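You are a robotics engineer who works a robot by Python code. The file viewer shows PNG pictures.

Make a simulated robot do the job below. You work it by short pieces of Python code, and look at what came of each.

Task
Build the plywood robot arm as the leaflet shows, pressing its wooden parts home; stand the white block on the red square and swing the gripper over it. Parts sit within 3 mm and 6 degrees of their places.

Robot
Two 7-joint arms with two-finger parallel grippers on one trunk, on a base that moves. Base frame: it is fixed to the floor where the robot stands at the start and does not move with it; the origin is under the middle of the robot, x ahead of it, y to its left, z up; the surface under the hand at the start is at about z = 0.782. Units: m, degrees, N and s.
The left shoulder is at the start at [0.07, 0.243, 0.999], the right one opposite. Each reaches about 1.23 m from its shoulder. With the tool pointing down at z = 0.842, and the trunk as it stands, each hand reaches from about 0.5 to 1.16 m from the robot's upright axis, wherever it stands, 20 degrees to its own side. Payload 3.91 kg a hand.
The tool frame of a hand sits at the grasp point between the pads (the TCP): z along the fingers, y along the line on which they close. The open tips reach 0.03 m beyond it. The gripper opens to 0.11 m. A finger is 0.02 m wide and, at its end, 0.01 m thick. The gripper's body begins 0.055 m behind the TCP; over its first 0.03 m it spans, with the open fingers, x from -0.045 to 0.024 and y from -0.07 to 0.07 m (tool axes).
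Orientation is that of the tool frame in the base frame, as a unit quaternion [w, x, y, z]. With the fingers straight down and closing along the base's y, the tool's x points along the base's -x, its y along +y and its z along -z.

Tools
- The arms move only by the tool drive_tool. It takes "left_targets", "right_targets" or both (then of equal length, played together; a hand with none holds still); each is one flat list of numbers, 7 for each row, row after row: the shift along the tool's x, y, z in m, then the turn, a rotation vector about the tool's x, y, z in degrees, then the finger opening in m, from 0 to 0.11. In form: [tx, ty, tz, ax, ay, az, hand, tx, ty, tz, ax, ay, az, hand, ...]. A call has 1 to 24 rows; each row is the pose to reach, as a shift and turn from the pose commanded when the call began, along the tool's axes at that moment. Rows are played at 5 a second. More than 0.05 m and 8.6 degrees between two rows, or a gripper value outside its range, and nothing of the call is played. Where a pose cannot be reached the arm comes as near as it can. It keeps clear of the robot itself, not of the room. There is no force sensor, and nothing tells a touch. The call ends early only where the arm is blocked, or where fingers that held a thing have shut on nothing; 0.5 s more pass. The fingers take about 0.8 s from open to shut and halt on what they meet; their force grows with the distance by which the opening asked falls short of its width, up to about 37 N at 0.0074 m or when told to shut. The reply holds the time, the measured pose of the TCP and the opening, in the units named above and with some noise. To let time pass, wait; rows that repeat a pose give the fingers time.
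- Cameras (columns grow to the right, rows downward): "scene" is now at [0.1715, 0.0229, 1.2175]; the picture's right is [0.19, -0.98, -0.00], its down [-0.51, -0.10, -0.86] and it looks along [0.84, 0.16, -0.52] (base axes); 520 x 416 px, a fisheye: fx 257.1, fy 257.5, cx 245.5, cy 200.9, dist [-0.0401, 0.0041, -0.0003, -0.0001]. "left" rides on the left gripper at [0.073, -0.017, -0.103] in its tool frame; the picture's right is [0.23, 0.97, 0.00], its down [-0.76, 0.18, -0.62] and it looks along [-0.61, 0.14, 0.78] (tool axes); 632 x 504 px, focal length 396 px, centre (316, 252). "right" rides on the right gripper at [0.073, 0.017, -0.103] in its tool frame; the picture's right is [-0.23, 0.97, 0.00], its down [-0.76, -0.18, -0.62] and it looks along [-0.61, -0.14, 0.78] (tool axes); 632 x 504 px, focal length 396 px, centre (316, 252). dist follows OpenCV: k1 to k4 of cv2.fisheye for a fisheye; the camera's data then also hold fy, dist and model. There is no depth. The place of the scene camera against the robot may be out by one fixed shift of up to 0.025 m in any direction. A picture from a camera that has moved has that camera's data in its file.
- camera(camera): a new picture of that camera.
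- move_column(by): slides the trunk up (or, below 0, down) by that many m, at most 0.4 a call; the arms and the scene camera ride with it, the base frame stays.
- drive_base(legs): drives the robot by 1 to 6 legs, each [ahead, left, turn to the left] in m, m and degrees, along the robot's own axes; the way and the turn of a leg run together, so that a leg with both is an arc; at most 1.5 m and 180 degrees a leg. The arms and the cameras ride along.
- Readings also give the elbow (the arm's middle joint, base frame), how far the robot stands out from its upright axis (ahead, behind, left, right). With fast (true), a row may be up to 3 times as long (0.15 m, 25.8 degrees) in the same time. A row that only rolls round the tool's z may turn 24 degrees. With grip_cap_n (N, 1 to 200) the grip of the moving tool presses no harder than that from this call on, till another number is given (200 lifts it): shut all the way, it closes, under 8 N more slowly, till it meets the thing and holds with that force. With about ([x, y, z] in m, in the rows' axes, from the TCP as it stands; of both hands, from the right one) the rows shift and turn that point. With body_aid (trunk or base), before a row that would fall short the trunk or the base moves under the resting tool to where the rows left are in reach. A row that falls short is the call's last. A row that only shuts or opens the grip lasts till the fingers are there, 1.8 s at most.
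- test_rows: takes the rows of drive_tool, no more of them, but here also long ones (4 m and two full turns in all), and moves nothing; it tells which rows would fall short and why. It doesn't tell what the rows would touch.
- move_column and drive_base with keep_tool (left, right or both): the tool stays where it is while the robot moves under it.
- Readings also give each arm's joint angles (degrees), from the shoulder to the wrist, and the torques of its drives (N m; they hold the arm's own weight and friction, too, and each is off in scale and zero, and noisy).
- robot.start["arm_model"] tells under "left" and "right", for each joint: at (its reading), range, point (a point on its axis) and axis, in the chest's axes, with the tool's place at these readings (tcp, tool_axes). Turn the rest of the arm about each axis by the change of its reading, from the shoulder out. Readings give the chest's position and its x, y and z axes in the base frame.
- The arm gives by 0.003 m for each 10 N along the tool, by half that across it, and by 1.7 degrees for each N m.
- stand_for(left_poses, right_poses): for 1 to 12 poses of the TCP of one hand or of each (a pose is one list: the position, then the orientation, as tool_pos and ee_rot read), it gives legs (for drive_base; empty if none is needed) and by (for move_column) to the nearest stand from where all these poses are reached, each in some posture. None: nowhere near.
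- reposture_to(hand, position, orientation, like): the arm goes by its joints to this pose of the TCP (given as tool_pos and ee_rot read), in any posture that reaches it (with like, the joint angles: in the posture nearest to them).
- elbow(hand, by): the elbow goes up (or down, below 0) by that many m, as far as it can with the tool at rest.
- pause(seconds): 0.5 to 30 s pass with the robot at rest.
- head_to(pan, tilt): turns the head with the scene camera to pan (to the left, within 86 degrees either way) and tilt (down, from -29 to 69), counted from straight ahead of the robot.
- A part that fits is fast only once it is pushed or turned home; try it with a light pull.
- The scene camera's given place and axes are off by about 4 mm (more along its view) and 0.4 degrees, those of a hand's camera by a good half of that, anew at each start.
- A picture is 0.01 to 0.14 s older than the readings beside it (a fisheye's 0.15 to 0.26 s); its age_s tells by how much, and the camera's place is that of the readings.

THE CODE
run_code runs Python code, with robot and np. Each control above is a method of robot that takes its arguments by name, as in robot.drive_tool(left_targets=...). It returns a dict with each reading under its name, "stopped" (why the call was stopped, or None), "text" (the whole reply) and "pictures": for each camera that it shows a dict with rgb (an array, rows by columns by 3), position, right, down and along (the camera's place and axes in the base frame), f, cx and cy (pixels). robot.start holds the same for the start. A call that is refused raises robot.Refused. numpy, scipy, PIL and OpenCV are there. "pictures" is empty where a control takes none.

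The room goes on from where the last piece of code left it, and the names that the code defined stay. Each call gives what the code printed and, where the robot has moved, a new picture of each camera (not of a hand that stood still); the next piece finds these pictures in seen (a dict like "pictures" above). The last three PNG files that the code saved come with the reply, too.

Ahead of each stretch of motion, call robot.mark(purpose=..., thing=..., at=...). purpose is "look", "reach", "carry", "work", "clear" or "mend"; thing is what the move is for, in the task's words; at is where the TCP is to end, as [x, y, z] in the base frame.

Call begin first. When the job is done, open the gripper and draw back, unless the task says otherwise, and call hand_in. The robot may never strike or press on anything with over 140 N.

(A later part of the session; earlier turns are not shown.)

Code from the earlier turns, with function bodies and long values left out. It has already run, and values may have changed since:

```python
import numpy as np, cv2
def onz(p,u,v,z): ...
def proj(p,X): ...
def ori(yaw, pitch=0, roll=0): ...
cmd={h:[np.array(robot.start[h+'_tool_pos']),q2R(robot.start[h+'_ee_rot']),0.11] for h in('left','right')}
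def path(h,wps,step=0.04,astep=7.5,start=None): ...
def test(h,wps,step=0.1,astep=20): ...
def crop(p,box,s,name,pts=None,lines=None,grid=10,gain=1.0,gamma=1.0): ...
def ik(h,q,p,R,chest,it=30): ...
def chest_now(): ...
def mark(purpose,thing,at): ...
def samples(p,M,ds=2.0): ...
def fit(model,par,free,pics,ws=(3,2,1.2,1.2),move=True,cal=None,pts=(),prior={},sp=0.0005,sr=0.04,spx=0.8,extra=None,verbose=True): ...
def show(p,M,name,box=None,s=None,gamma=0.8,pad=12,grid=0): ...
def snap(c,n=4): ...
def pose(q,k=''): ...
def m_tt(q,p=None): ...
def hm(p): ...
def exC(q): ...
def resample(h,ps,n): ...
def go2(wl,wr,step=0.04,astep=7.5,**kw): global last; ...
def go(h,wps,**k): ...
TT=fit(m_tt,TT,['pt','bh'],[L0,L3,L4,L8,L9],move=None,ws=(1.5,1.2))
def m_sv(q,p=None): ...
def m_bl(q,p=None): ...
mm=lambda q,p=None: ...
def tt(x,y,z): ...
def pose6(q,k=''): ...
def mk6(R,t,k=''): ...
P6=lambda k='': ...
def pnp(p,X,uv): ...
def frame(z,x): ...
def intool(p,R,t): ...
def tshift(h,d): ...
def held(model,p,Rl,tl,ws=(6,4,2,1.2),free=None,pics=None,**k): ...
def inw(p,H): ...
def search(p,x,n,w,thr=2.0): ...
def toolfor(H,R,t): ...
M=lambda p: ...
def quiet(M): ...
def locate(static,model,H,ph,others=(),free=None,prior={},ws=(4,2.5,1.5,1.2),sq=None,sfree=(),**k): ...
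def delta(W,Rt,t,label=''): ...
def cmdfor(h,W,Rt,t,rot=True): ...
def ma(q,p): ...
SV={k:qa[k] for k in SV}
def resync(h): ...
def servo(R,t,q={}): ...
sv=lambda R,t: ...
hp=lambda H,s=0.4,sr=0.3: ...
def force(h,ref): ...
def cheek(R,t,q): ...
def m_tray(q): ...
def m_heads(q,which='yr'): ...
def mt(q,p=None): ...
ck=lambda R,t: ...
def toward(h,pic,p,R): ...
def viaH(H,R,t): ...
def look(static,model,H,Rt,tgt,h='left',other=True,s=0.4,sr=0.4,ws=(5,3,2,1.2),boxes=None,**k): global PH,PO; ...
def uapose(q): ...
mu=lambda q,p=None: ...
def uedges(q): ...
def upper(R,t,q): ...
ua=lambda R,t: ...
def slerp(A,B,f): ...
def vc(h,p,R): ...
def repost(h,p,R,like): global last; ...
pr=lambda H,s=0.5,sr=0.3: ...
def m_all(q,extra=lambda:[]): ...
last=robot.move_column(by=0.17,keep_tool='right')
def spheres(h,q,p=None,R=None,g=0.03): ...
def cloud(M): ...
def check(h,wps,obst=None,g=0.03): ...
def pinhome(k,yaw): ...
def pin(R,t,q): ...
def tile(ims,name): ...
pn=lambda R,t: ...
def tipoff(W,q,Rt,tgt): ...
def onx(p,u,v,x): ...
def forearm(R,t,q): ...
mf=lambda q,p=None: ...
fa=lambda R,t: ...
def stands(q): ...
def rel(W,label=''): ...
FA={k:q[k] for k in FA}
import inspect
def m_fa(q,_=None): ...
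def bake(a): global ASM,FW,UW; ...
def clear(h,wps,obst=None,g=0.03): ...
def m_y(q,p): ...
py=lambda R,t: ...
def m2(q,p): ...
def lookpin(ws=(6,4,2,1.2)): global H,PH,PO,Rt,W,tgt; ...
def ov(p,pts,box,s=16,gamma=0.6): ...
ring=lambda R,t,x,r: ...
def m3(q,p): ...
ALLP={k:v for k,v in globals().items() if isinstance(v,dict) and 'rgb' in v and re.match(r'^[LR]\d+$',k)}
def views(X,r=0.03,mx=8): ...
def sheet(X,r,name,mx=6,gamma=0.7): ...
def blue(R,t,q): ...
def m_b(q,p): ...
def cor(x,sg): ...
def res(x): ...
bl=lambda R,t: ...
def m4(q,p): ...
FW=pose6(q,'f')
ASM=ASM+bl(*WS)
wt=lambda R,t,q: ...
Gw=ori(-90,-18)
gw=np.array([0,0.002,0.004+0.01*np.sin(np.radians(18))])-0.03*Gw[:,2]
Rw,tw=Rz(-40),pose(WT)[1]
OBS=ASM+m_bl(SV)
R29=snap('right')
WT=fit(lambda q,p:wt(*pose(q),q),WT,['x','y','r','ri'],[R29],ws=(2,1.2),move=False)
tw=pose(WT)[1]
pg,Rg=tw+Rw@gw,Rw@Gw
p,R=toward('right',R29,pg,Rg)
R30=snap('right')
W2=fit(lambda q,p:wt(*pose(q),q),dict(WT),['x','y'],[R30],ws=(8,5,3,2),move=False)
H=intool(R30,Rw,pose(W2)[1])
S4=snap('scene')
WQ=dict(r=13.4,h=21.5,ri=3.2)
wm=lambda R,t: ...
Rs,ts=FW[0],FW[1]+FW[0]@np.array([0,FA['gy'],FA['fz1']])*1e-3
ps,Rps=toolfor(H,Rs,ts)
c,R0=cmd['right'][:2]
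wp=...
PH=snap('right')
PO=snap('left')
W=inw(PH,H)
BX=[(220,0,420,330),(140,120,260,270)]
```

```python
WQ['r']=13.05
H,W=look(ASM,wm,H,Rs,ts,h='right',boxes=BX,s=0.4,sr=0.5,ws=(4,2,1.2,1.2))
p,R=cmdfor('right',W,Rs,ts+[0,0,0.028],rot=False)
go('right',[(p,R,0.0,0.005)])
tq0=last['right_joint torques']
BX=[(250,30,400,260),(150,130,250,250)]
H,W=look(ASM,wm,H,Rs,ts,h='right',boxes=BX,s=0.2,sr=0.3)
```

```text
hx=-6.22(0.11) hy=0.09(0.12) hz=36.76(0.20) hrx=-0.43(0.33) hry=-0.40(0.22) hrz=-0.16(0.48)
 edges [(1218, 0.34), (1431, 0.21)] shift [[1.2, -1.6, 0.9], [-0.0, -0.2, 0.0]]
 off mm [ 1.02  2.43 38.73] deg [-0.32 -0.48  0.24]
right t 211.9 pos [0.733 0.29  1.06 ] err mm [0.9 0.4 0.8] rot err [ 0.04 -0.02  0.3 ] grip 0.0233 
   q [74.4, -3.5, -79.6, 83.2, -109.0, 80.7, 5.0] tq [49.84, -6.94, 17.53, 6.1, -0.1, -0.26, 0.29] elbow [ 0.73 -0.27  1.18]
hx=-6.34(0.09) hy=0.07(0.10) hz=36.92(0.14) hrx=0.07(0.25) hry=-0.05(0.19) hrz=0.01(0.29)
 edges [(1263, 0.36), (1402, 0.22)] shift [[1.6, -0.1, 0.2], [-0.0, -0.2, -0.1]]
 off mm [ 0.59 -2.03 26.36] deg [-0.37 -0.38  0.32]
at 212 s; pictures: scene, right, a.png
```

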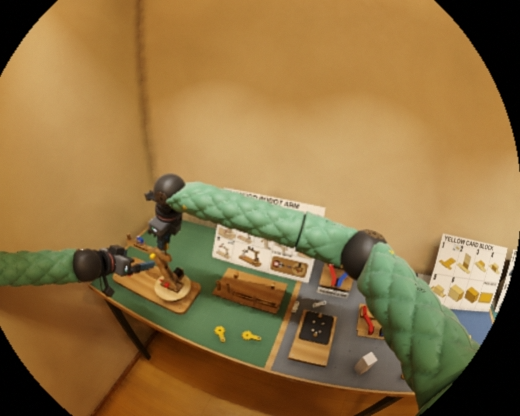

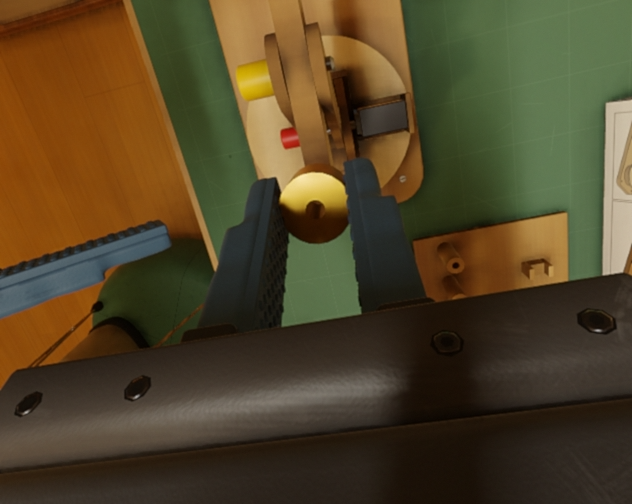

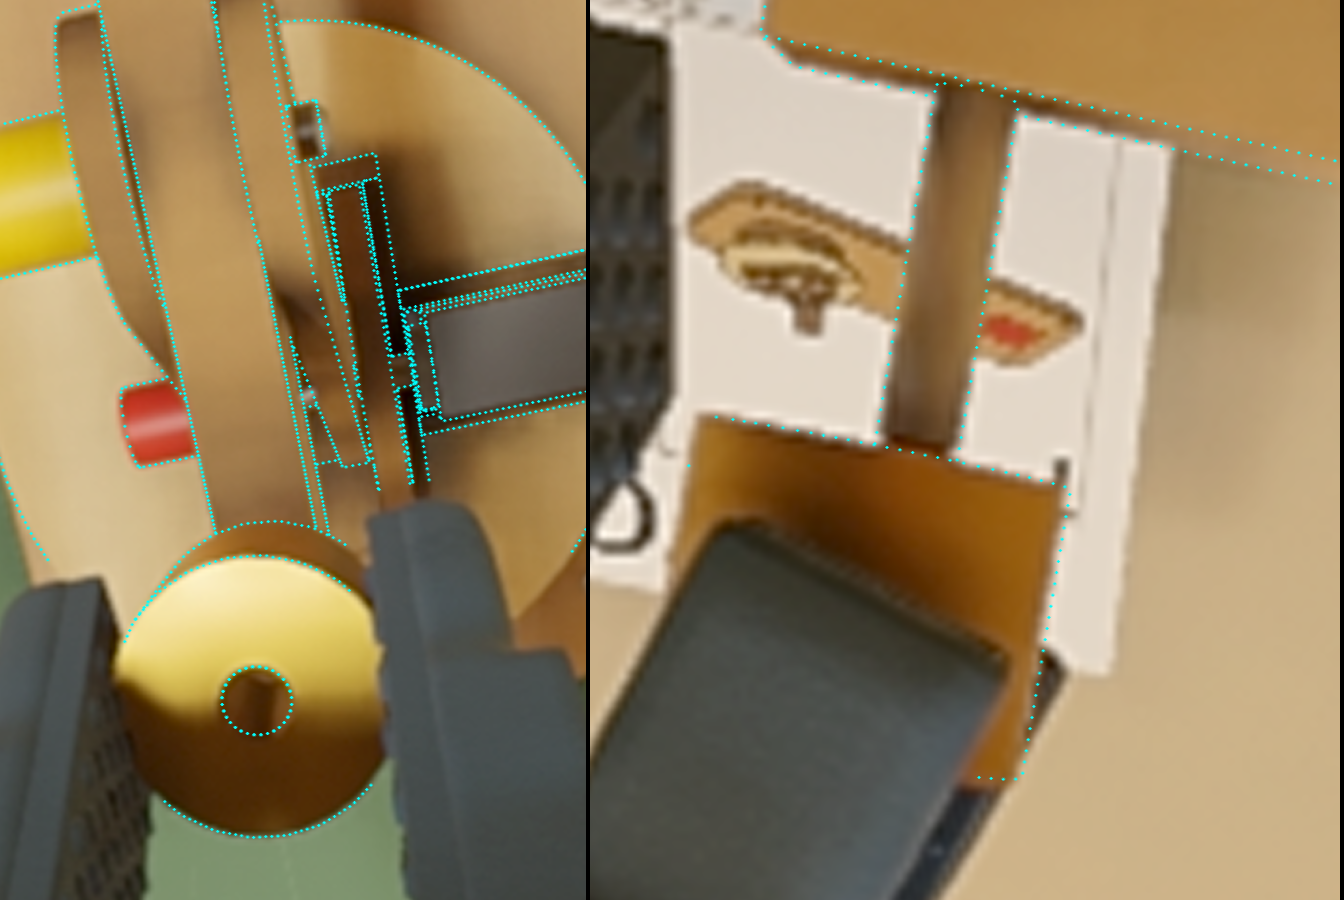

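```python
go('right',[(cmd['right'][0]+[-0.0005,0.0018,0.0005],None,0.0)])
print(force('right',tq0))
H,W=look(ASM,wm,H,Rs,ts,h='right',boxes=BX,s=0.15,sr=0.2)
```

```text
right t 212.3 pos [0.7322 0.2917 1.0589] err mm [ 0.6  0.3 -0.7] rot err [ 0.1  -0.09  0.15] grip 0.0233 
   q [74.4, -3.7, -79.6, 83.0, -109.1, 80.7, 5.1] tq [51.22, -7.58, 16.96, 6.41, -0.52, -0.24, 0.61] elbow [ 0.73 -0.27  1.18]
[-0.7 -0.2 -0.1]
hx=-6.36(0.08) hy=0.05(0.08) hz=36.93(0.12) hrx=0.05(0.18) hry=-0.03(0.15) hrz=0.01(0.20)
 edges [(1276, 0.36), (1414, 0.21)] shift [[0.5, -1.3, 0.7], [-0.0, -0.2, 0.0]]
 off mm [-0.86 -0.77 26.17] deg [-0.39 -0.33  0.22]
at 212 s; pictures: scene, a.png
```

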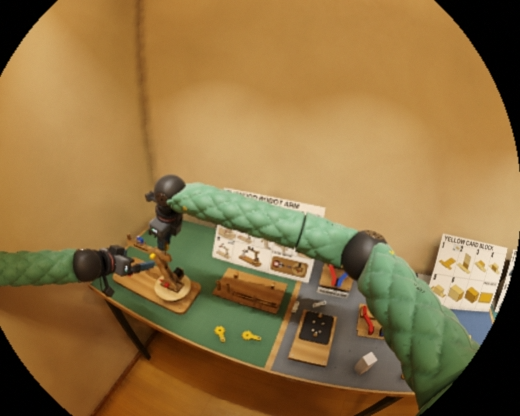

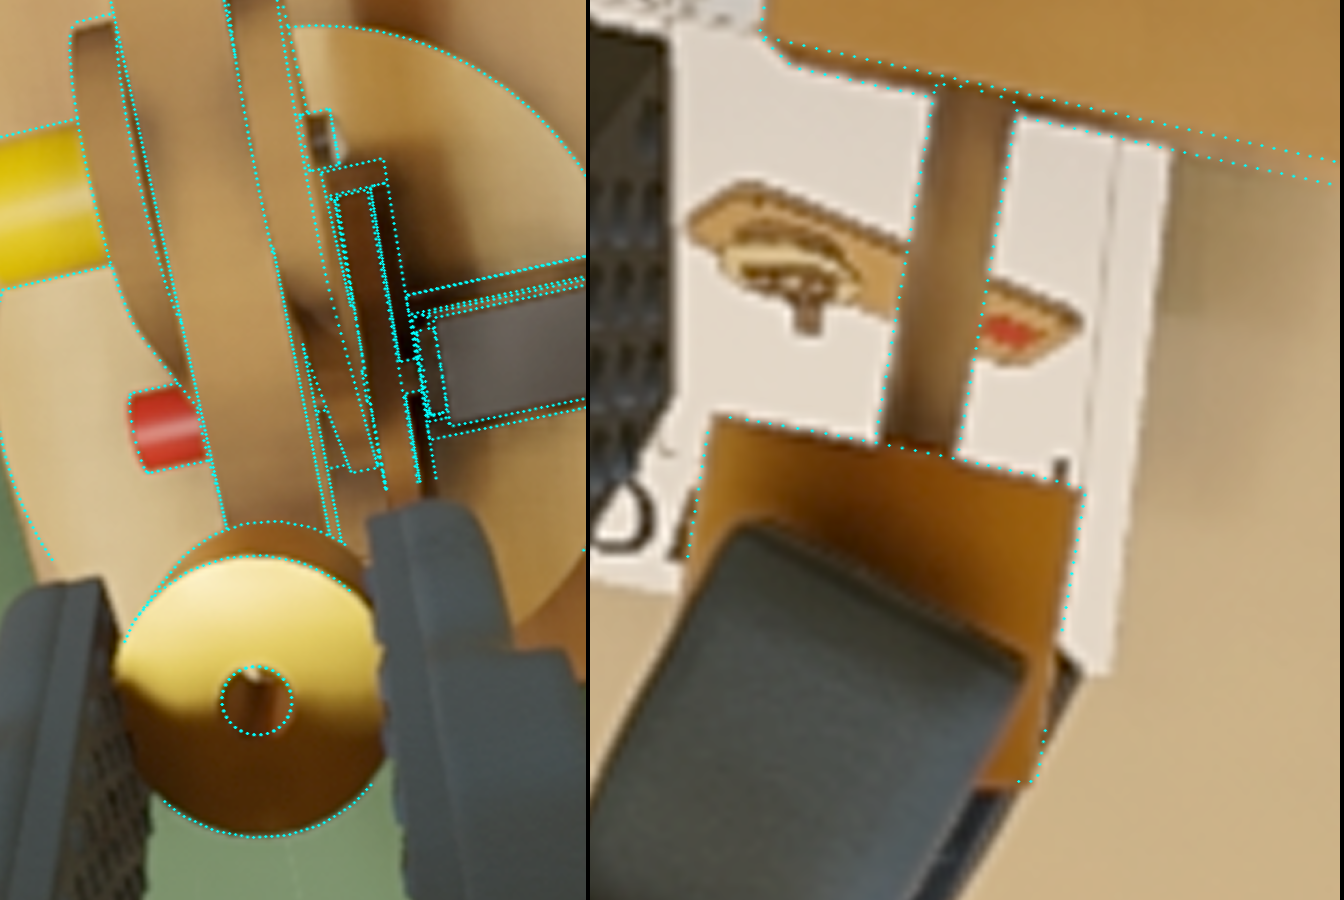

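```python
c=cmd['right'][0]+[0.0007,0.0006,0]
go('right',[(c,None,0.0),(c+[0,0,-0.005],None,0.0,0.0013)])
print(force('right',tq0))
H,W=look(ASM,wm,H,Rs,ts,h='right',boxes=BX,s=0.15,sr=0.3)
```

```text
right t 213.8 pos [0.7325 0.2918 1.0554] err mm [ 0.2 -0.1  0.7] rot err [0.04 0.01 0.24] grip 0.0233 
   q [74.2, -3.6, -79.8, 83.0, -109.2, 80.4, 4.9] tq [50.84, -7.48, 17.38, 6.88, -0.18, -0.16, 0.37] elbow [ 0.73 -0.27  1.18]
[ 0.4  0.7 -0.8]
hx=-6.38(0.08) hy=0.02(0.09) hz=36.95(0.12) hrx=0.07(0.24) hry=0.01(0.19) hrz=0.02(0.29)
 edges [(1264, 0.36), (1398, 0.21)] shift [[0.5, -1.1, 1.0], [-0.1, 0.0, -0.2]]
 off mm [-0.14 -0.55 22.05] deg [-0.37 -0.24  0.28]
at 214 s; pictures: scene, right, a.png
```

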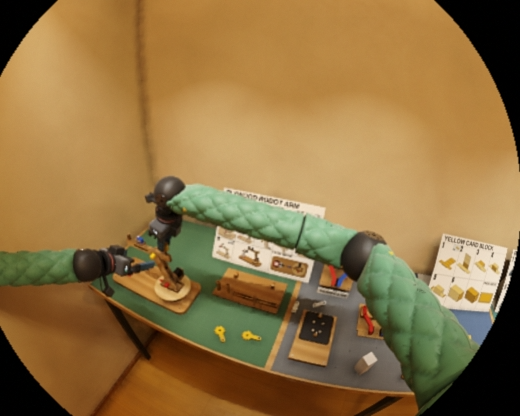

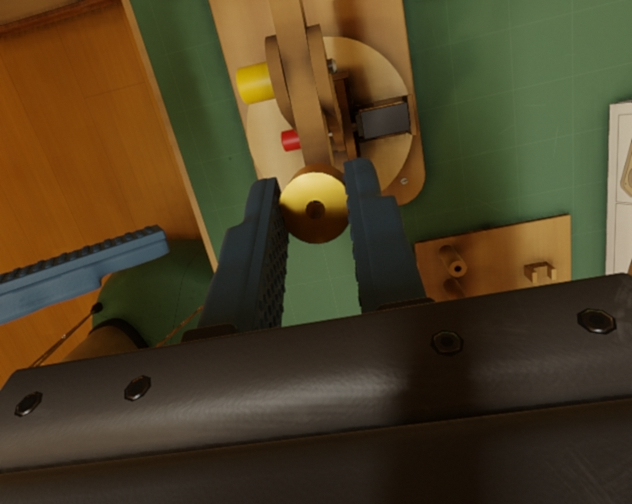

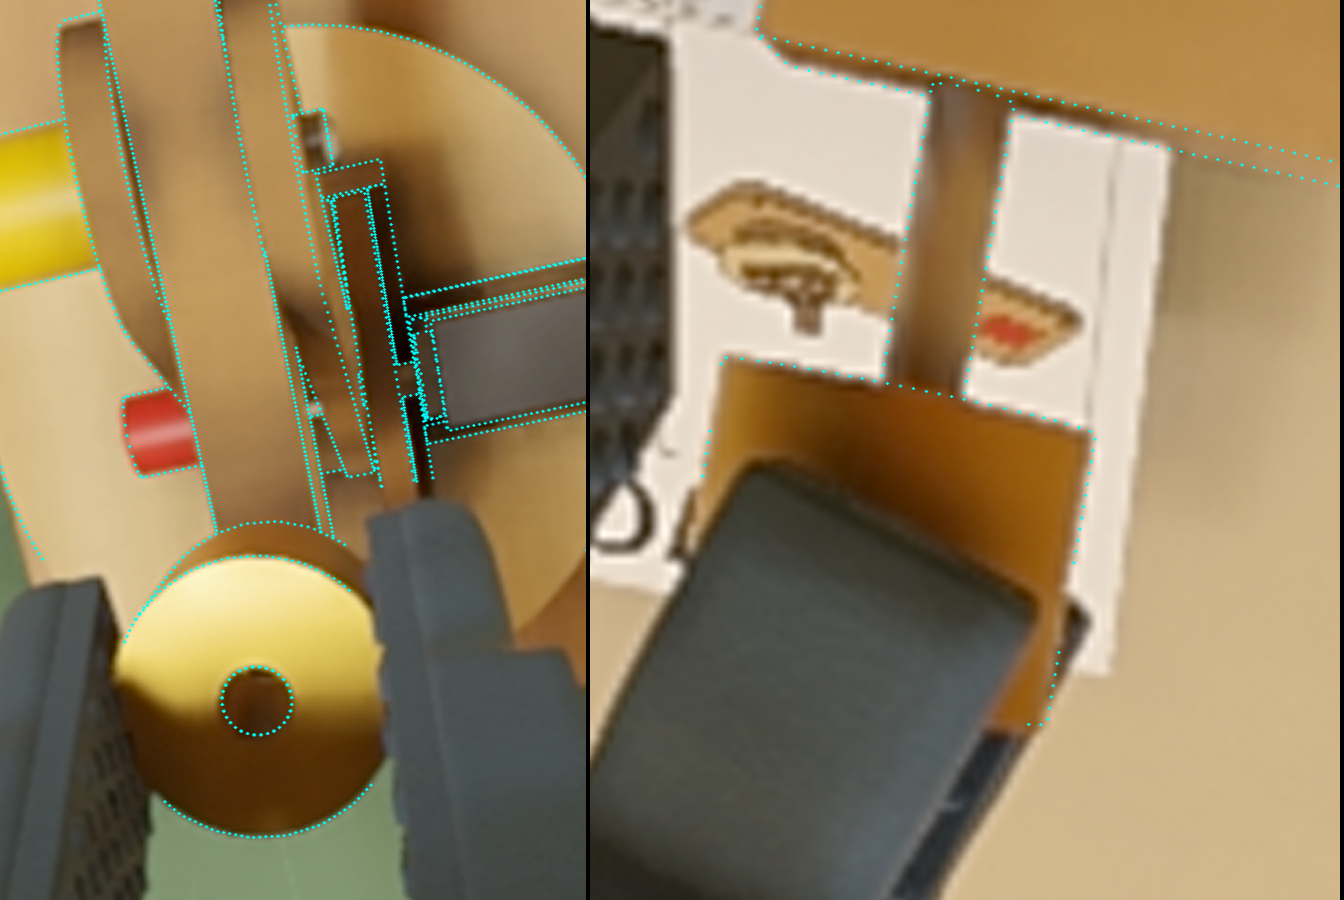

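```python
c=cmd['right'][0]+[0.0001,0.0005,0]
go('right',[(c+[0,0,-0.002],None,0.0),(c+[0,0,-0.019],None,0.0,0.0035),(c+[0,0,-0.0235],None,0.0,0.0016)])
print(force('right',tq0))
H,W=look(m_all,wm,H,Rs,ts,h='right',boxes=BX,s=0.15,sr=0.3,sq=dict(a=TT['a']),sfree=['a'])
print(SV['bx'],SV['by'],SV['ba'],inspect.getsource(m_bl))
```

```text
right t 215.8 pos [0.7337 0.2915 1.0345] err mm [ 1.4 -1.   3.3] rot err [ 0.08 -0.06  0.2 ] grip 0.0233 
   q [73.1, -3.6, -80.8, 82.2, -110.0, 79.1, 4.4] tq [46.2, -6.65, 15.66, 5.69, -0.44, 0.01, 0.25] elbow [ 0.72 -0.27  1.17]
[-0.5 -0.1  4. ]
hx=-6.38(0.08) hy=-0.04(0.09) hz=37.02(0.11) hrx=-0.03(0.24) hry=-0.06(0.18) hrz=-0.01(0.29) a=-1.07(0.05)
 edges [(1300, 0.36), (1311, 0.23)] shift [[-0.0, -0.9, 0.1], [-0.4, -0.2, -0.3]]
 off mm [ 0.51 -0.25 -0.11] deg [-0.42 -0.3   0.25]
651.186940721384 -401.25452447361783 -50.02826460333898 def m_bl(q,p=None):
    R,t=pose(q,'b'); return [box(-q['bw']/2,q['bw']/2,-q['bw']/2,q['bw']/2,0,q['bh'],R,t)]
at 216 s; pictures: scene, right, a.png
```

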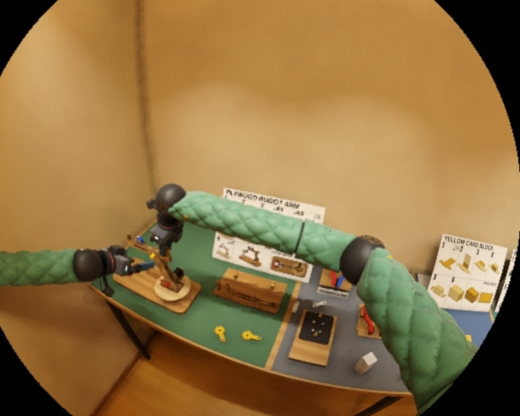

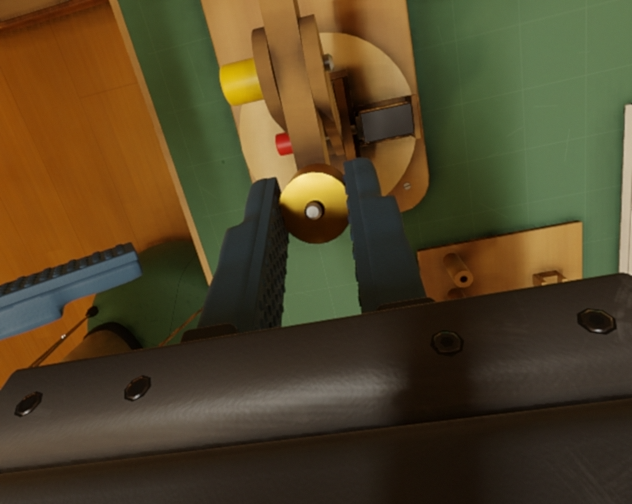

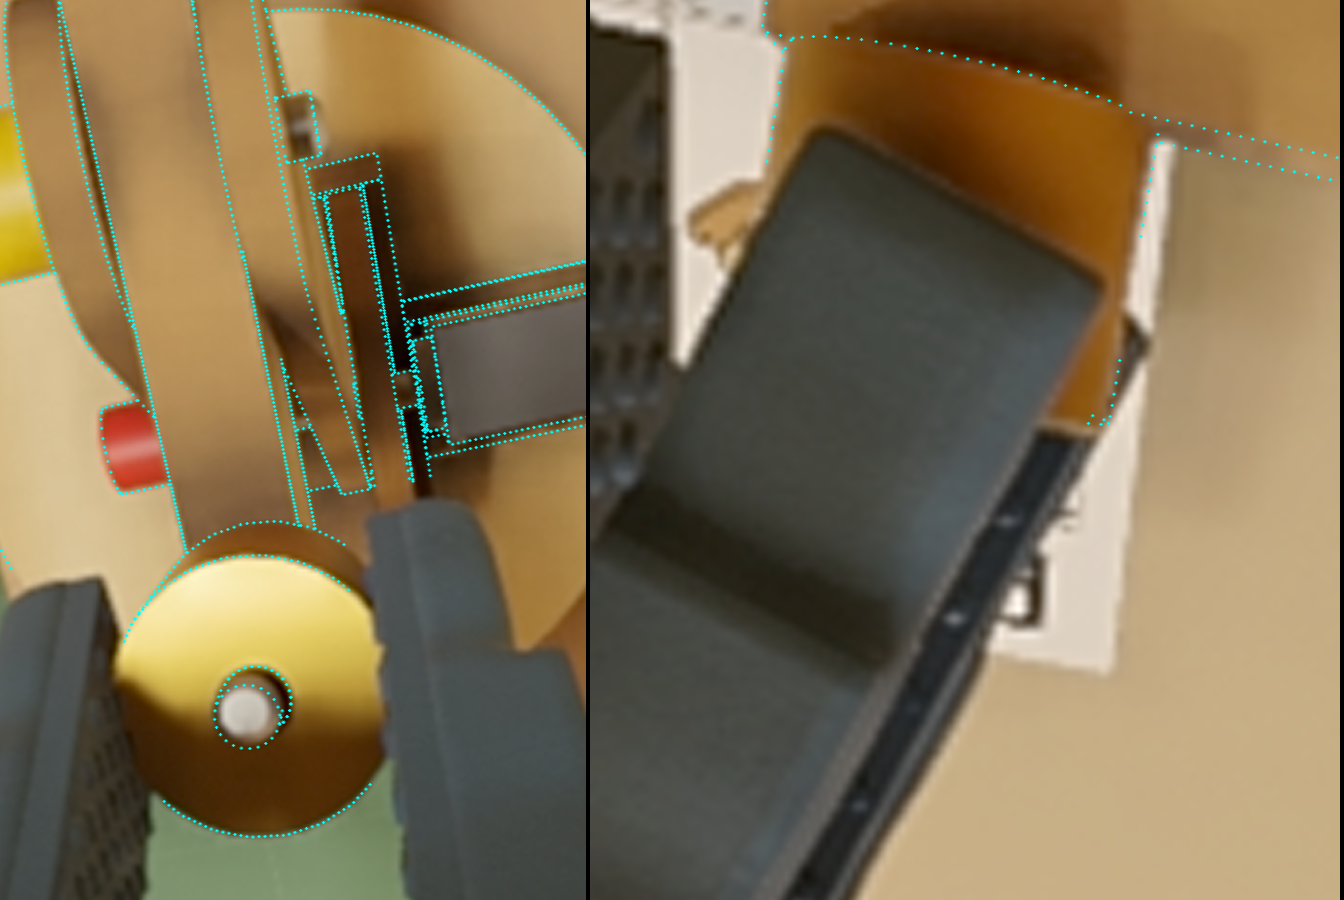

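```python
c=cmd['right'][0]+[-0.0003,0,0.001]
mark('clear','weight',c+[0,-0.02,0.05])
go('right',[(c,None,0.0),(None,None,0.042),(c+[0,-0.008,0.022],None,0.045,0.013),(c+[0,-0.05,0.045],None,0.045)])
ASM=ASM+wm(Rs,ts)
PH=snap('right'); PO=snap('left'); PTOP3=PH
q=fit(lambda q,p:m_all(q),dict(a=TT['a']),['a'],[PH,PO],ws=(5,3,2,1.2)); bake(q['a'])
tile([show(p,ASM,None,gamma=0.7,box=b) for p,b in zip((PH,PO),[(220,0,420,250),(150,50,540,290)])],'a.png')
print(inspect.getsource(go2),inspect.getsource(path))
```

```text
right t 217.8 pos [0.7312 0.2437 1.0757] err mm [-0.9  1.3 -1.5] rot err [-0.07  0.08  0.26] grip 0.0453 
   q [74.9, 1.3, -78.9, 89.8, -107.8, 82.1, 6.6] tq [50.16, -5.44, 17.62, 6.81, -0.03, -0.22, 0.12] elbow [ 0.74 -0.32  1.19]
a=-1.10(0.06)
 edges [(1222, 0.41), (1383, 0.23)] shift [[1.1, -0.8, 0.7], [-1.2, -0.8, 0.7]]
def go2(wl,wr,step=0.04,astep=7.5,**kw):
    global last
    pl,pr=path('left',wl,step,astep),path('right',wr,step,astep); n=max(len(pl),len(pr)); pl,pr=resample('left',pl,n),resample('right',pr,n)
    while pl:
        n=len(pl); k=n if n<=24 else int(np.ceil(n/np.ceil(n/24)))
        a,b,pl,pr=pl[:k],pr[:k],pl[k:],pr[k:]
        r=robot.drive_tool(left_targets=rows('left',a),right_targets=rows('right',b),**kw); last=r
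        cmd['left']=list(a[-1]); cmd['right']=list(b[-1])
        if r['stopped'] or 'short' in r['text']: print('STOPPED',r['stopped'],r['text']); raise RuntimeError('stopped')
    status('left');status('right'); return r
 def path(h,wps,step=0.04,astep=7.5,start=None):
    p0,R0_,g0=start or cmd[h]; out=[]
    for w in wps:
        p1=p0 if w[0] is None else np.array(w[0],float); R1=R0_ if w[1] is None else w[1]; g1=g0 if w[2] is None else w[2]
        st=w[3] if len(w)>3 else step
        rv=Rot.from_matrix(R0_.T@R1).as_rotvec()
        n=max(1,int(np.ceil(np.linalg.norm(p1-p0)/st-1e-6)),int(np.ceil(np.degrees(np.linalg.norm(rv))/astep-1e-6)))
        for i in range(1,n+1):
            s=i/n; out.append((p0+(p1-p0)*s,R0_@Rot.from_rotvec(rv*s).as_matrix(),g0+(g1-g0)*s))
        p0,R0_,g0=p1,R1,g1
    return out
at 218 s; pictures: scene, right, a.png
```

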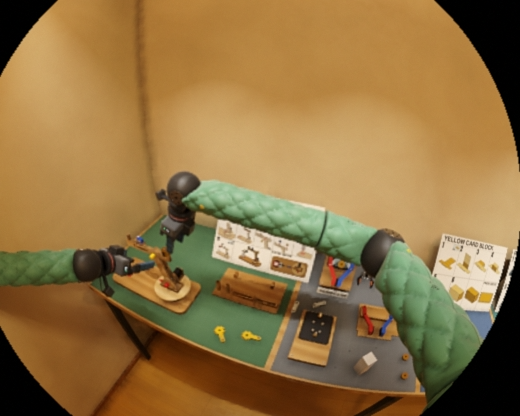

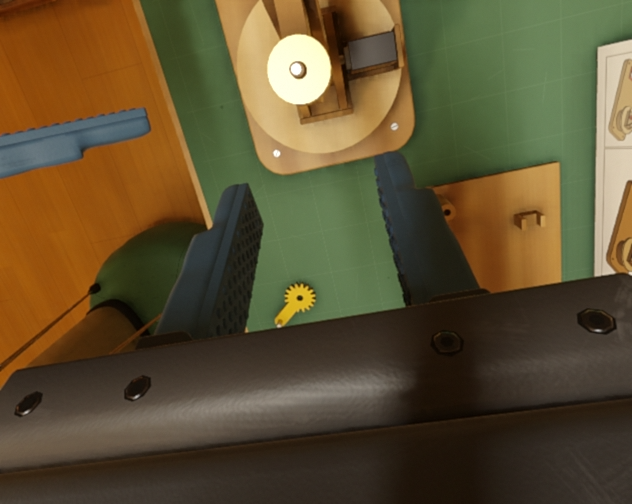

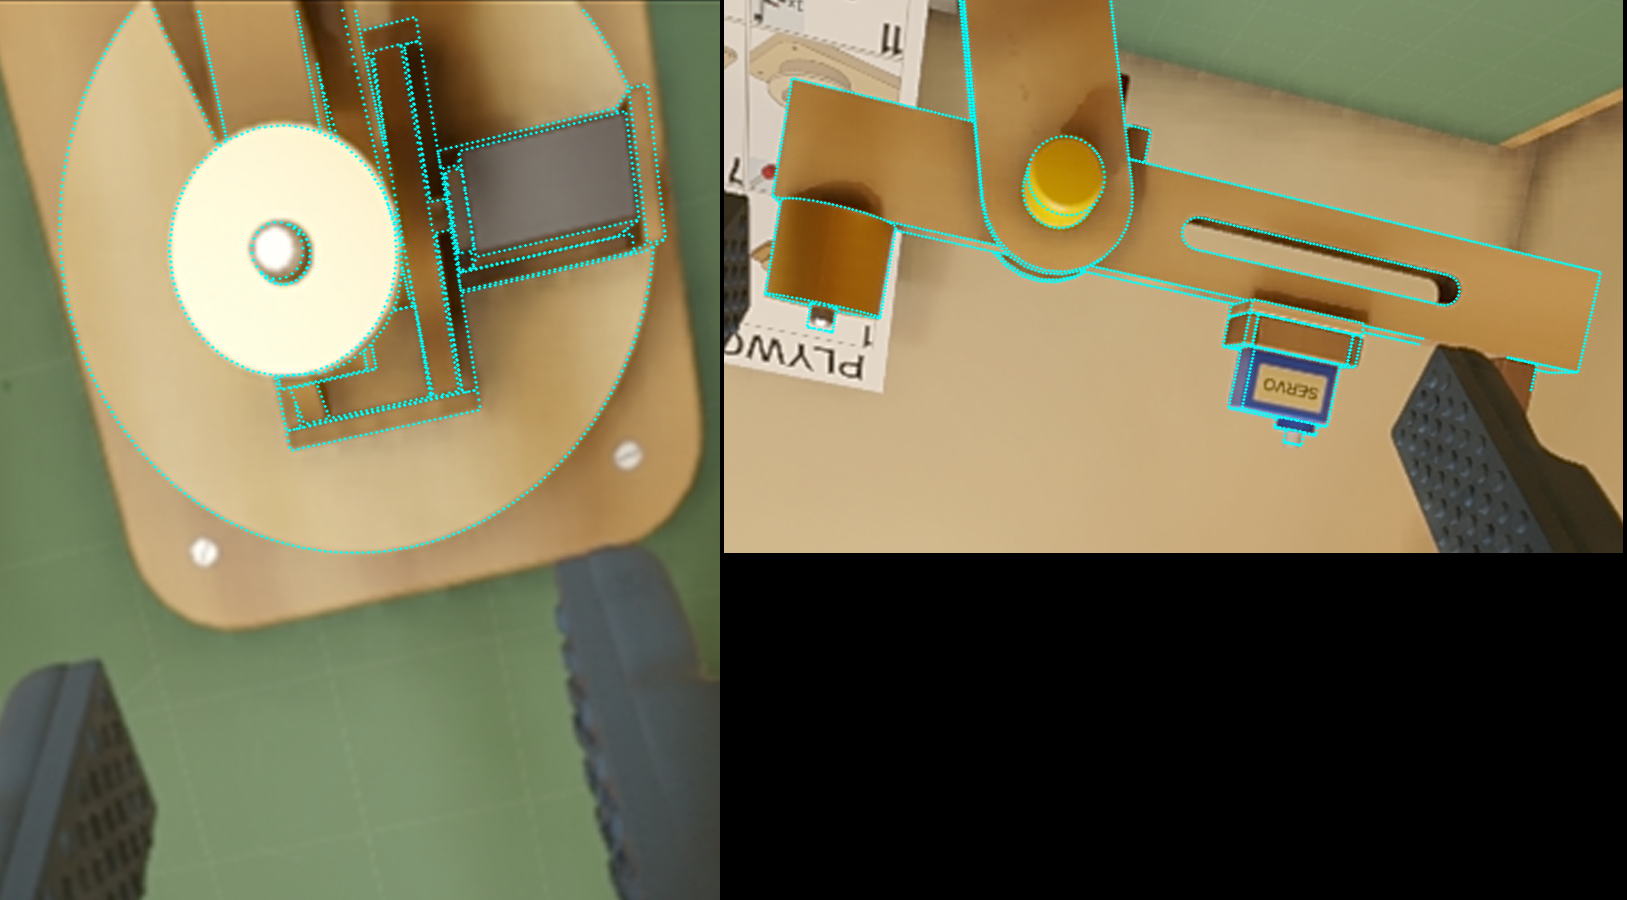

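```python
print({k:round(float(v),2) for k,v in SV.items() if k[0]=='b'})
Gk=ori(0,45); gk=np.array([0.008,0,0.054])-0.03*Gk[:,2]
Rk,tk=pose(SV,'b'); pg,Rg=tk+Rk@gk,Rk@Gk
wl1=[(np.array([0.605,0.26,1.035]),ori(-6,54),0.09),(np.array([0.60,0.02,1.0]),ori(-24,50),0.075)]
wr1=[(np.array([0.77,-0.02,1.05]),ori(-50,-3),0.07),(np.array([0.83,-0.33,1.0]),ori(-3,15),0.1)]
wl2=[(np.array([0.60,-0.25,0.96]),ori(-44,46),0.07),(pg-Rg[:,2]*0.075,Rg,0.07),(pg-Rg[:,2]*0.045,Rg,0.07,0.016)]
wr2=[(np.array([0.88,-0.57,0.96]),ori(42,33),0.1)]
def check2(segs,obst):
    C=cloud(obst); q={h:np.array(last[h+'_joint angles']) for h in cmd}; sv={h:list(cmd[h]) for h in cmd}
    try:
        for wl,wr in segs:
            pl,pr=path('left',wl),path('right',wr); n=max(len(pl),len(pr)); pl,pr=resample('left',pl,n),resample('right',pr,n); b1=(9,);b2=(9,);me=0
            for a_,b_ in zip(pl,pr):
                S={};el={}
                for h,(p,R,g) in (('left',a_),('right',b_)):
                    q[h],e,pts=ik(h,q[h],p,R,chest_now()); me=max(me,e); S[h]=spheres(h,q[h],p,R,g); el[h]=pts[3].round(2)
                b1=min([b1]+[(round(np.linalg.norm(a-b)-r-s,3),n_,m) for a,r,n_ in S['left'] for b,s,m in S['right']]); b2=min([b2]+[(round(np.linalg.norm(C-a,axis=1).min()-r,3),h,n_) for h in S for a,r,n_ in S[h]])
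            cmd['left'],cmd['right']=list(pl[-1]),list(pr[-1]); print(n,'rows; e %.3f'%me,q['left'].round(),q['right'].round(),el,'arms',*b1,'model',*b2)
    finally:
        for h in sv: cmd[h]=sv[h]
check2([(wl1,wr1),(wl2,wr2)],ASM+m_bl(SV))
test('right',wr1+wr2)
```

```text
{'bx': 651.19, 'by': -401.25, 'bz': 779.87, 'ba': -50.03, 'bw': 36.26, 'bh': 83.51}
15 rows; e 0.012 [ 64.  62. -96. 144.  15. -55.  66.] [  79.   57.  -93.  121. -117.   80.  -98.] {'left': array([0.3 , 0.54, 1.19]), 'right': array([ 0.63, -0.8 ,  1.26])} arms 0.069 finger finger model 0.063 left finger
12 rows; e 0.009 [  61.   15. -102.  120.   19.  -61.   58.] [ 118.   76. -147.  113. -101.   28. -172.] {'left': array([0.57, 0.23, 1.05]), 'right': array([ 0.47, -0.92,  1.37])} arms 0.224 finger finger model 0.018 left finger
every row is in reach
at 218 s; pictures: scene
```

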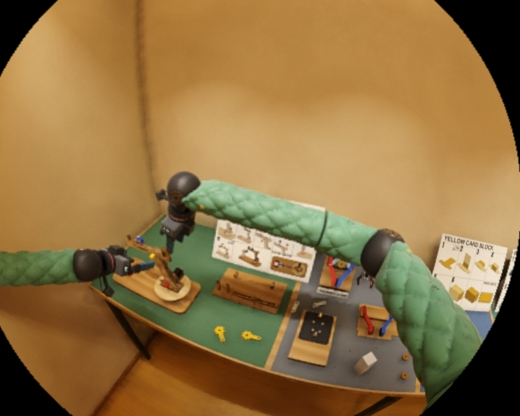

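```python
wl1=[(np.array([0.615,0.24,1.03]),ori(-6,50),0.09),(np.array([0.67,0.02,0.99]),ori(-24,44),0.075)]
wr1=[(np.array([0.77,-0.02,1.05]),ori(-50,-3),0.07),(np.array([0.84,-0.35,1.0]),ori(-3,15),0.1)]
wl2=[(np.array([0.635,-0.25,0.955]),ori(-44,45),0.07),(pg-Rg[:,2]*0.075,Rg,0.07),(pg-Rg[:,2]*0.045,Rg,0.07,0.016)]
wr2=[(np.array([0.89,-0.56,0.96]),ori(20,30),0.02)]
check2([(wl1,wr1),(wl2,wr2)],ASM+m_bl(SV))
mark('reach','white block',pg)
go2(wl1,wr1)
R31=snap('right'); L36=snap('left')
check2([(wl2,wr2)],ASM+m_bl(SV))
```

```text
16 rows; e 0.000 [  74.   57. -100.  137.   27.  -55.   63.] [  79.   59.  -93.  120. -116.   79. -101.] {'left': array([0.36, 0.53, 1.22]), 'right': array([ 0.62, -0.81,  1.26])} arms 0.067 finger finger model 0.057 left finger
12 rows; e 0.000 [  64.   15. -105.  120.   19.  -59.   62.] [  75.   79.  -96.  115. -121.   47. -141.] {'left': array([0.59, 0.23, 1.08]), 'right': array([ 0.46, -0.92,  1.28])} arms 0.214 finger cam model 0.018 left finger
left t 222.5 pos [0.673  0.0208 0.9909] err mm [3.  0.8 0.9] rot err [-0.04  0.04  0.19] grip 0.0749 
   q [75.1, 58.2, -101.4, 137.7, 26.9, -54.3, 64.1] tq [29.98, 5.92, 13.87, 7.09, -0.19, -0.02, 0.09] elbow [0.36 0.52 1.23]
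right t 222.5 pos [ 0.8403 -0.3493  0.9959] err mm [ 0.3  0.7 -4.1] rot err [-0.02  0.12  0.28] grip 0.0991 
   q [78.0, 58.4, -91.7, 121.7, -116.8, 80.1, -100.2] tq [36.51, 5.92, 16.75, 4.95, -0.44, -0.02, 0.2] elbow [ 0.62 -0.82  1.25]
12 rows; e 0.000 [  65.   15. -106.  121.   19.  -59.   63.] [  74.   79.  -95.  116. -121.   48. -141.] {'left': array([0.59, 0.23, 1.09]), 'right': array([ 0.46, -0.93,  1.28])} arms 0.214 finger cam model 0.018 left finger
at 222 s; pictures: scene, right, left
```

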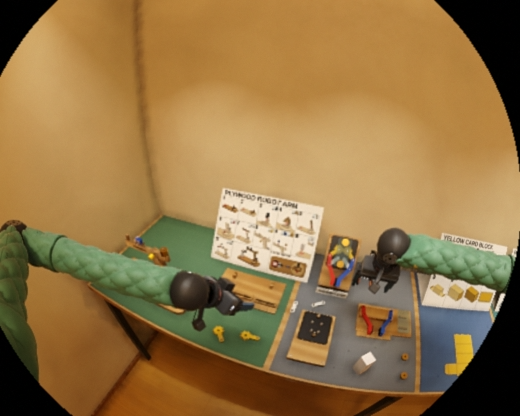

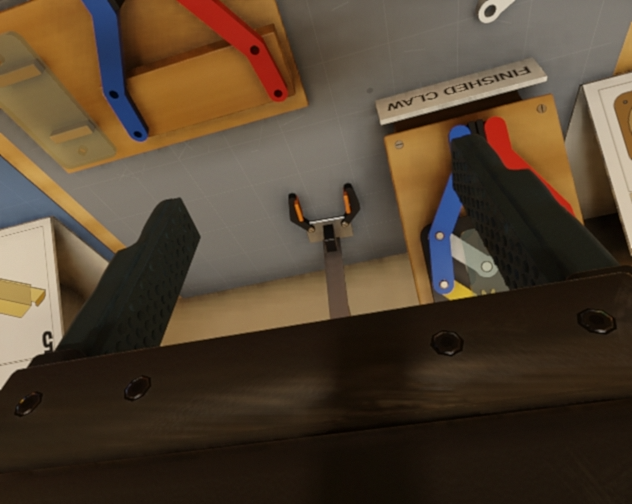

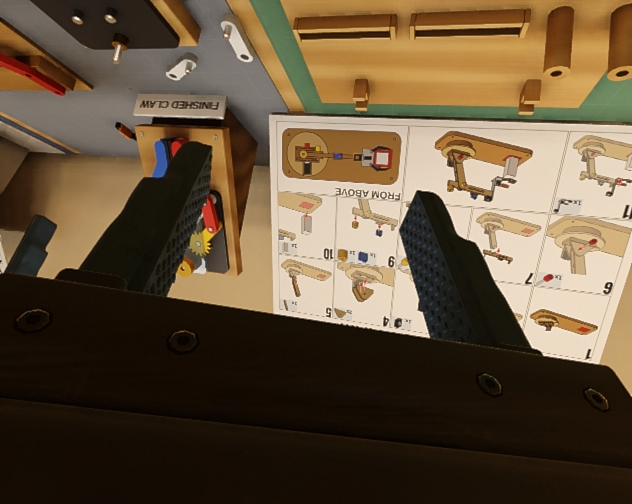

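```python
print(onx(S4,372.5,250,1.09),onz(R31,331,240,0.79),onz(R31,230,290,0.783),onz(R31,400,256,0.783))
wr2=[(np.array([0.89,-0.56,0.96]),ori(20,38),0.02)]
v=vc('right',*wr2[0][:2]); print(proj(v,np.array([[0.98,-0.38,0.79],[1.07,-0.38,0.79],[1.09,-0.38,0.92]])).round())
check2([(wl2,wr2)],ASM)
go2(wl2,wr2)
R32=snap('right'); L37=snap('left')
KB=dict(bx=SV['bx'],by=SV['by'],bz=783.3,ba=SV['ba'],bw=36,bh=80)
KB=fit(m_bl,KB,['bx','by','ba','bh','bw'],[L37],ws=(12,8,5,3,2,1.2),move=False,prior=dict(bw=(36,0.2)))
show(L37,m_bl(KB),'a.png',box=(130,0,500,330))
```

```text
[ 1.09   -0.3741  0.9104] [ 1.0985 -0.3886  0.79  ] [ 1.1669 -0.548   0.783 ] [ 1.1687 -0.3141  0.783 ]
[[502.  32.]
 [444. 108.]
 [465. 245.]]
12 rows; e 0.000 [  65.   15. -106.  121.   19.  -59.   63.] [  72.   80.  -95.  117. -132.   41. -133.] {'left': array([0.59, 0.23, 1.09]), 'right': array([ 0.45, -0.94,  1.28])} arms 0.209 finger cam model 0.084 left fore
left t 225.9 pos [ 0.6254 -0.3659  0.888 ] err mm [3.2 0.9 1.1] rot err [ 0.05 -0.01  0.43] grip 0.0688 
   q [64.8, 15.6, -105.3, 122.0, 18.0, -59.8, 63.2] tq [36.46, -1.68, 14.99, 9.72, -0.28, 0.11, 0.05] elbow [0.59 0.23 1.08]
right t 225.9 pos [ 0.8911 -0.5583  0.9573] err mm [ 1.1  1.7 -2.7] rot err [-0.   -0.14  0.1 ] grip 0.0203 
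   q [72.4, 80.9, -95.2, 118.3, -132.6, 41.2, -132.8] tq [25.85, 10.06, 16.79, 3.88, -0.47, -0.42, 0.32] elbow [ 0.45 -0.94  1.28]
bx=650.34(0.18) by=-400.96(0.15) ba=-50.31(0.28) bh=82.32(0.08) bw=35.87(0.07)
 edges [(300, 0.23)] shift []
at 226 s; pictures: scene, right, left, a.png
```

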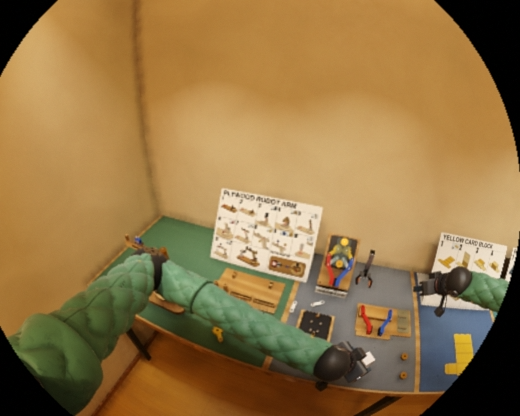

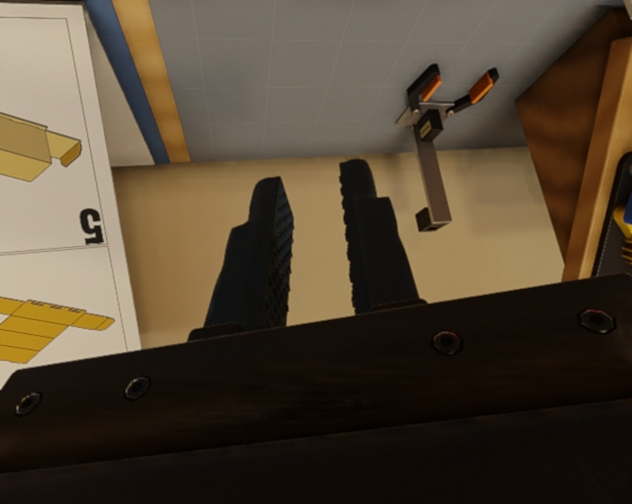

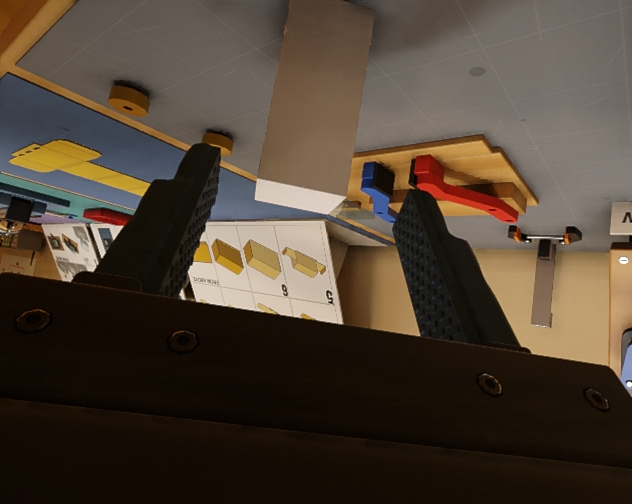

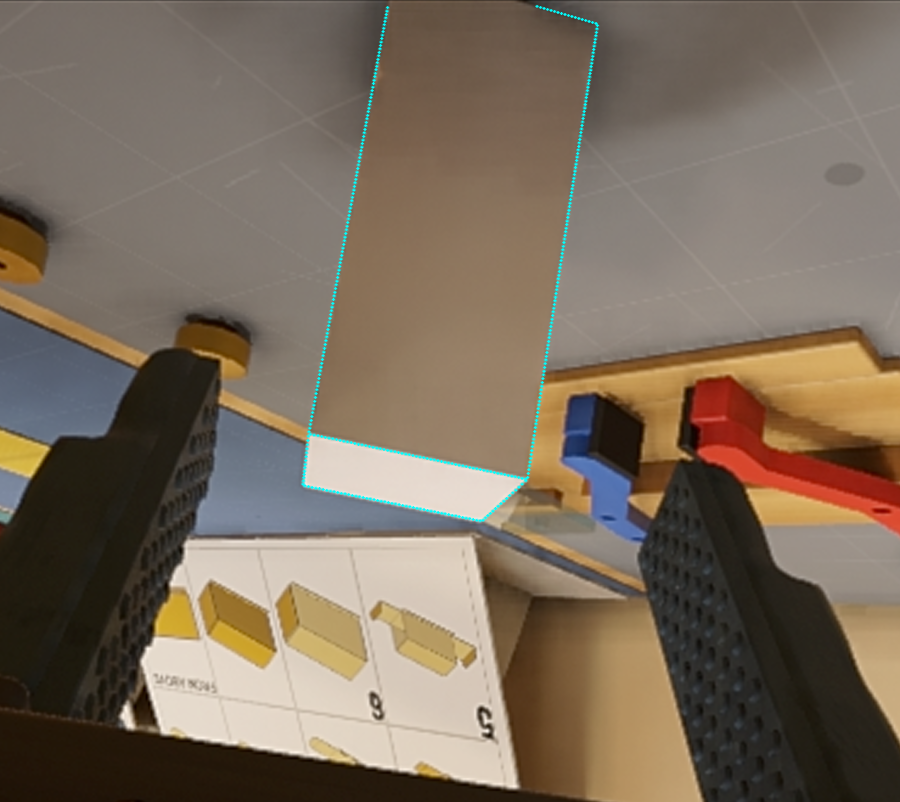

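```python
Rk,tk=pose(KB,'b'); pg,Rg=tk+Rk@gk,Rk@Gk
p,R=toward('left',L37,pg,Rg)
print(clear('left',[(p,R,0.06)],ASM,0.06))
go('left',[(p-R[:,2]*0.022,R,0.062),(p,R,0.052,0.011),(None,None,0.0)])
L38=snap('left')
K2=fit(m_bl,dict(KB),['bx','by','ba','bz'],[L38],ws=(10,6,3,2,1.2),move=False)
H=intool(L38,*pose(K2,'b')); print(H[1]*1e3,Gk.T@(-gk)*1e3)
show(L38,m_bl(K2),'a.png',box=(130,0,500,330))
for k in ['PL','PTOP','PTOP2','PTOP3']: ALLP[k]=globals()[k]
sheet((0.7326,0.548,0.802),0.06,'b.png',mx=6)
```

```text
0.08651569044788222
left t 227.7 pos [ 0.6432 -0.3924  0.8587] err mm [ 4.1 -0.2  1.1] rot err [0.11 0.1  0.35] grip 0.0349 
   q [63.6, 12.6, -105.9, 116.3, 17.8, -56.8, 62.2] tq [35.76, -3.92, 14.79, 9.7, -0.21, 0.06, 0.06] elbow [0.59 0.2  1.07]
bx=649.98(0.11) by=-401.65(0.06) ba=-50.78(0.34) bz=783.85(0.04)
 edges [(336, 0.22)] shift []
[44.3896 -0.1786 61.0612] [43.8406  0.     62.5269]
[(0.306, 'R13', 72, 142), (0.33, 'R12', 96, 169), (0.375, 'L4', 447, 305), (0.387, 'PL', 272, 250), (0.402, 'R14', 137, 43), (0.402, 'R15', 137, 43)]
at 228 s; pictures: scene, left, a.png, b.png
```

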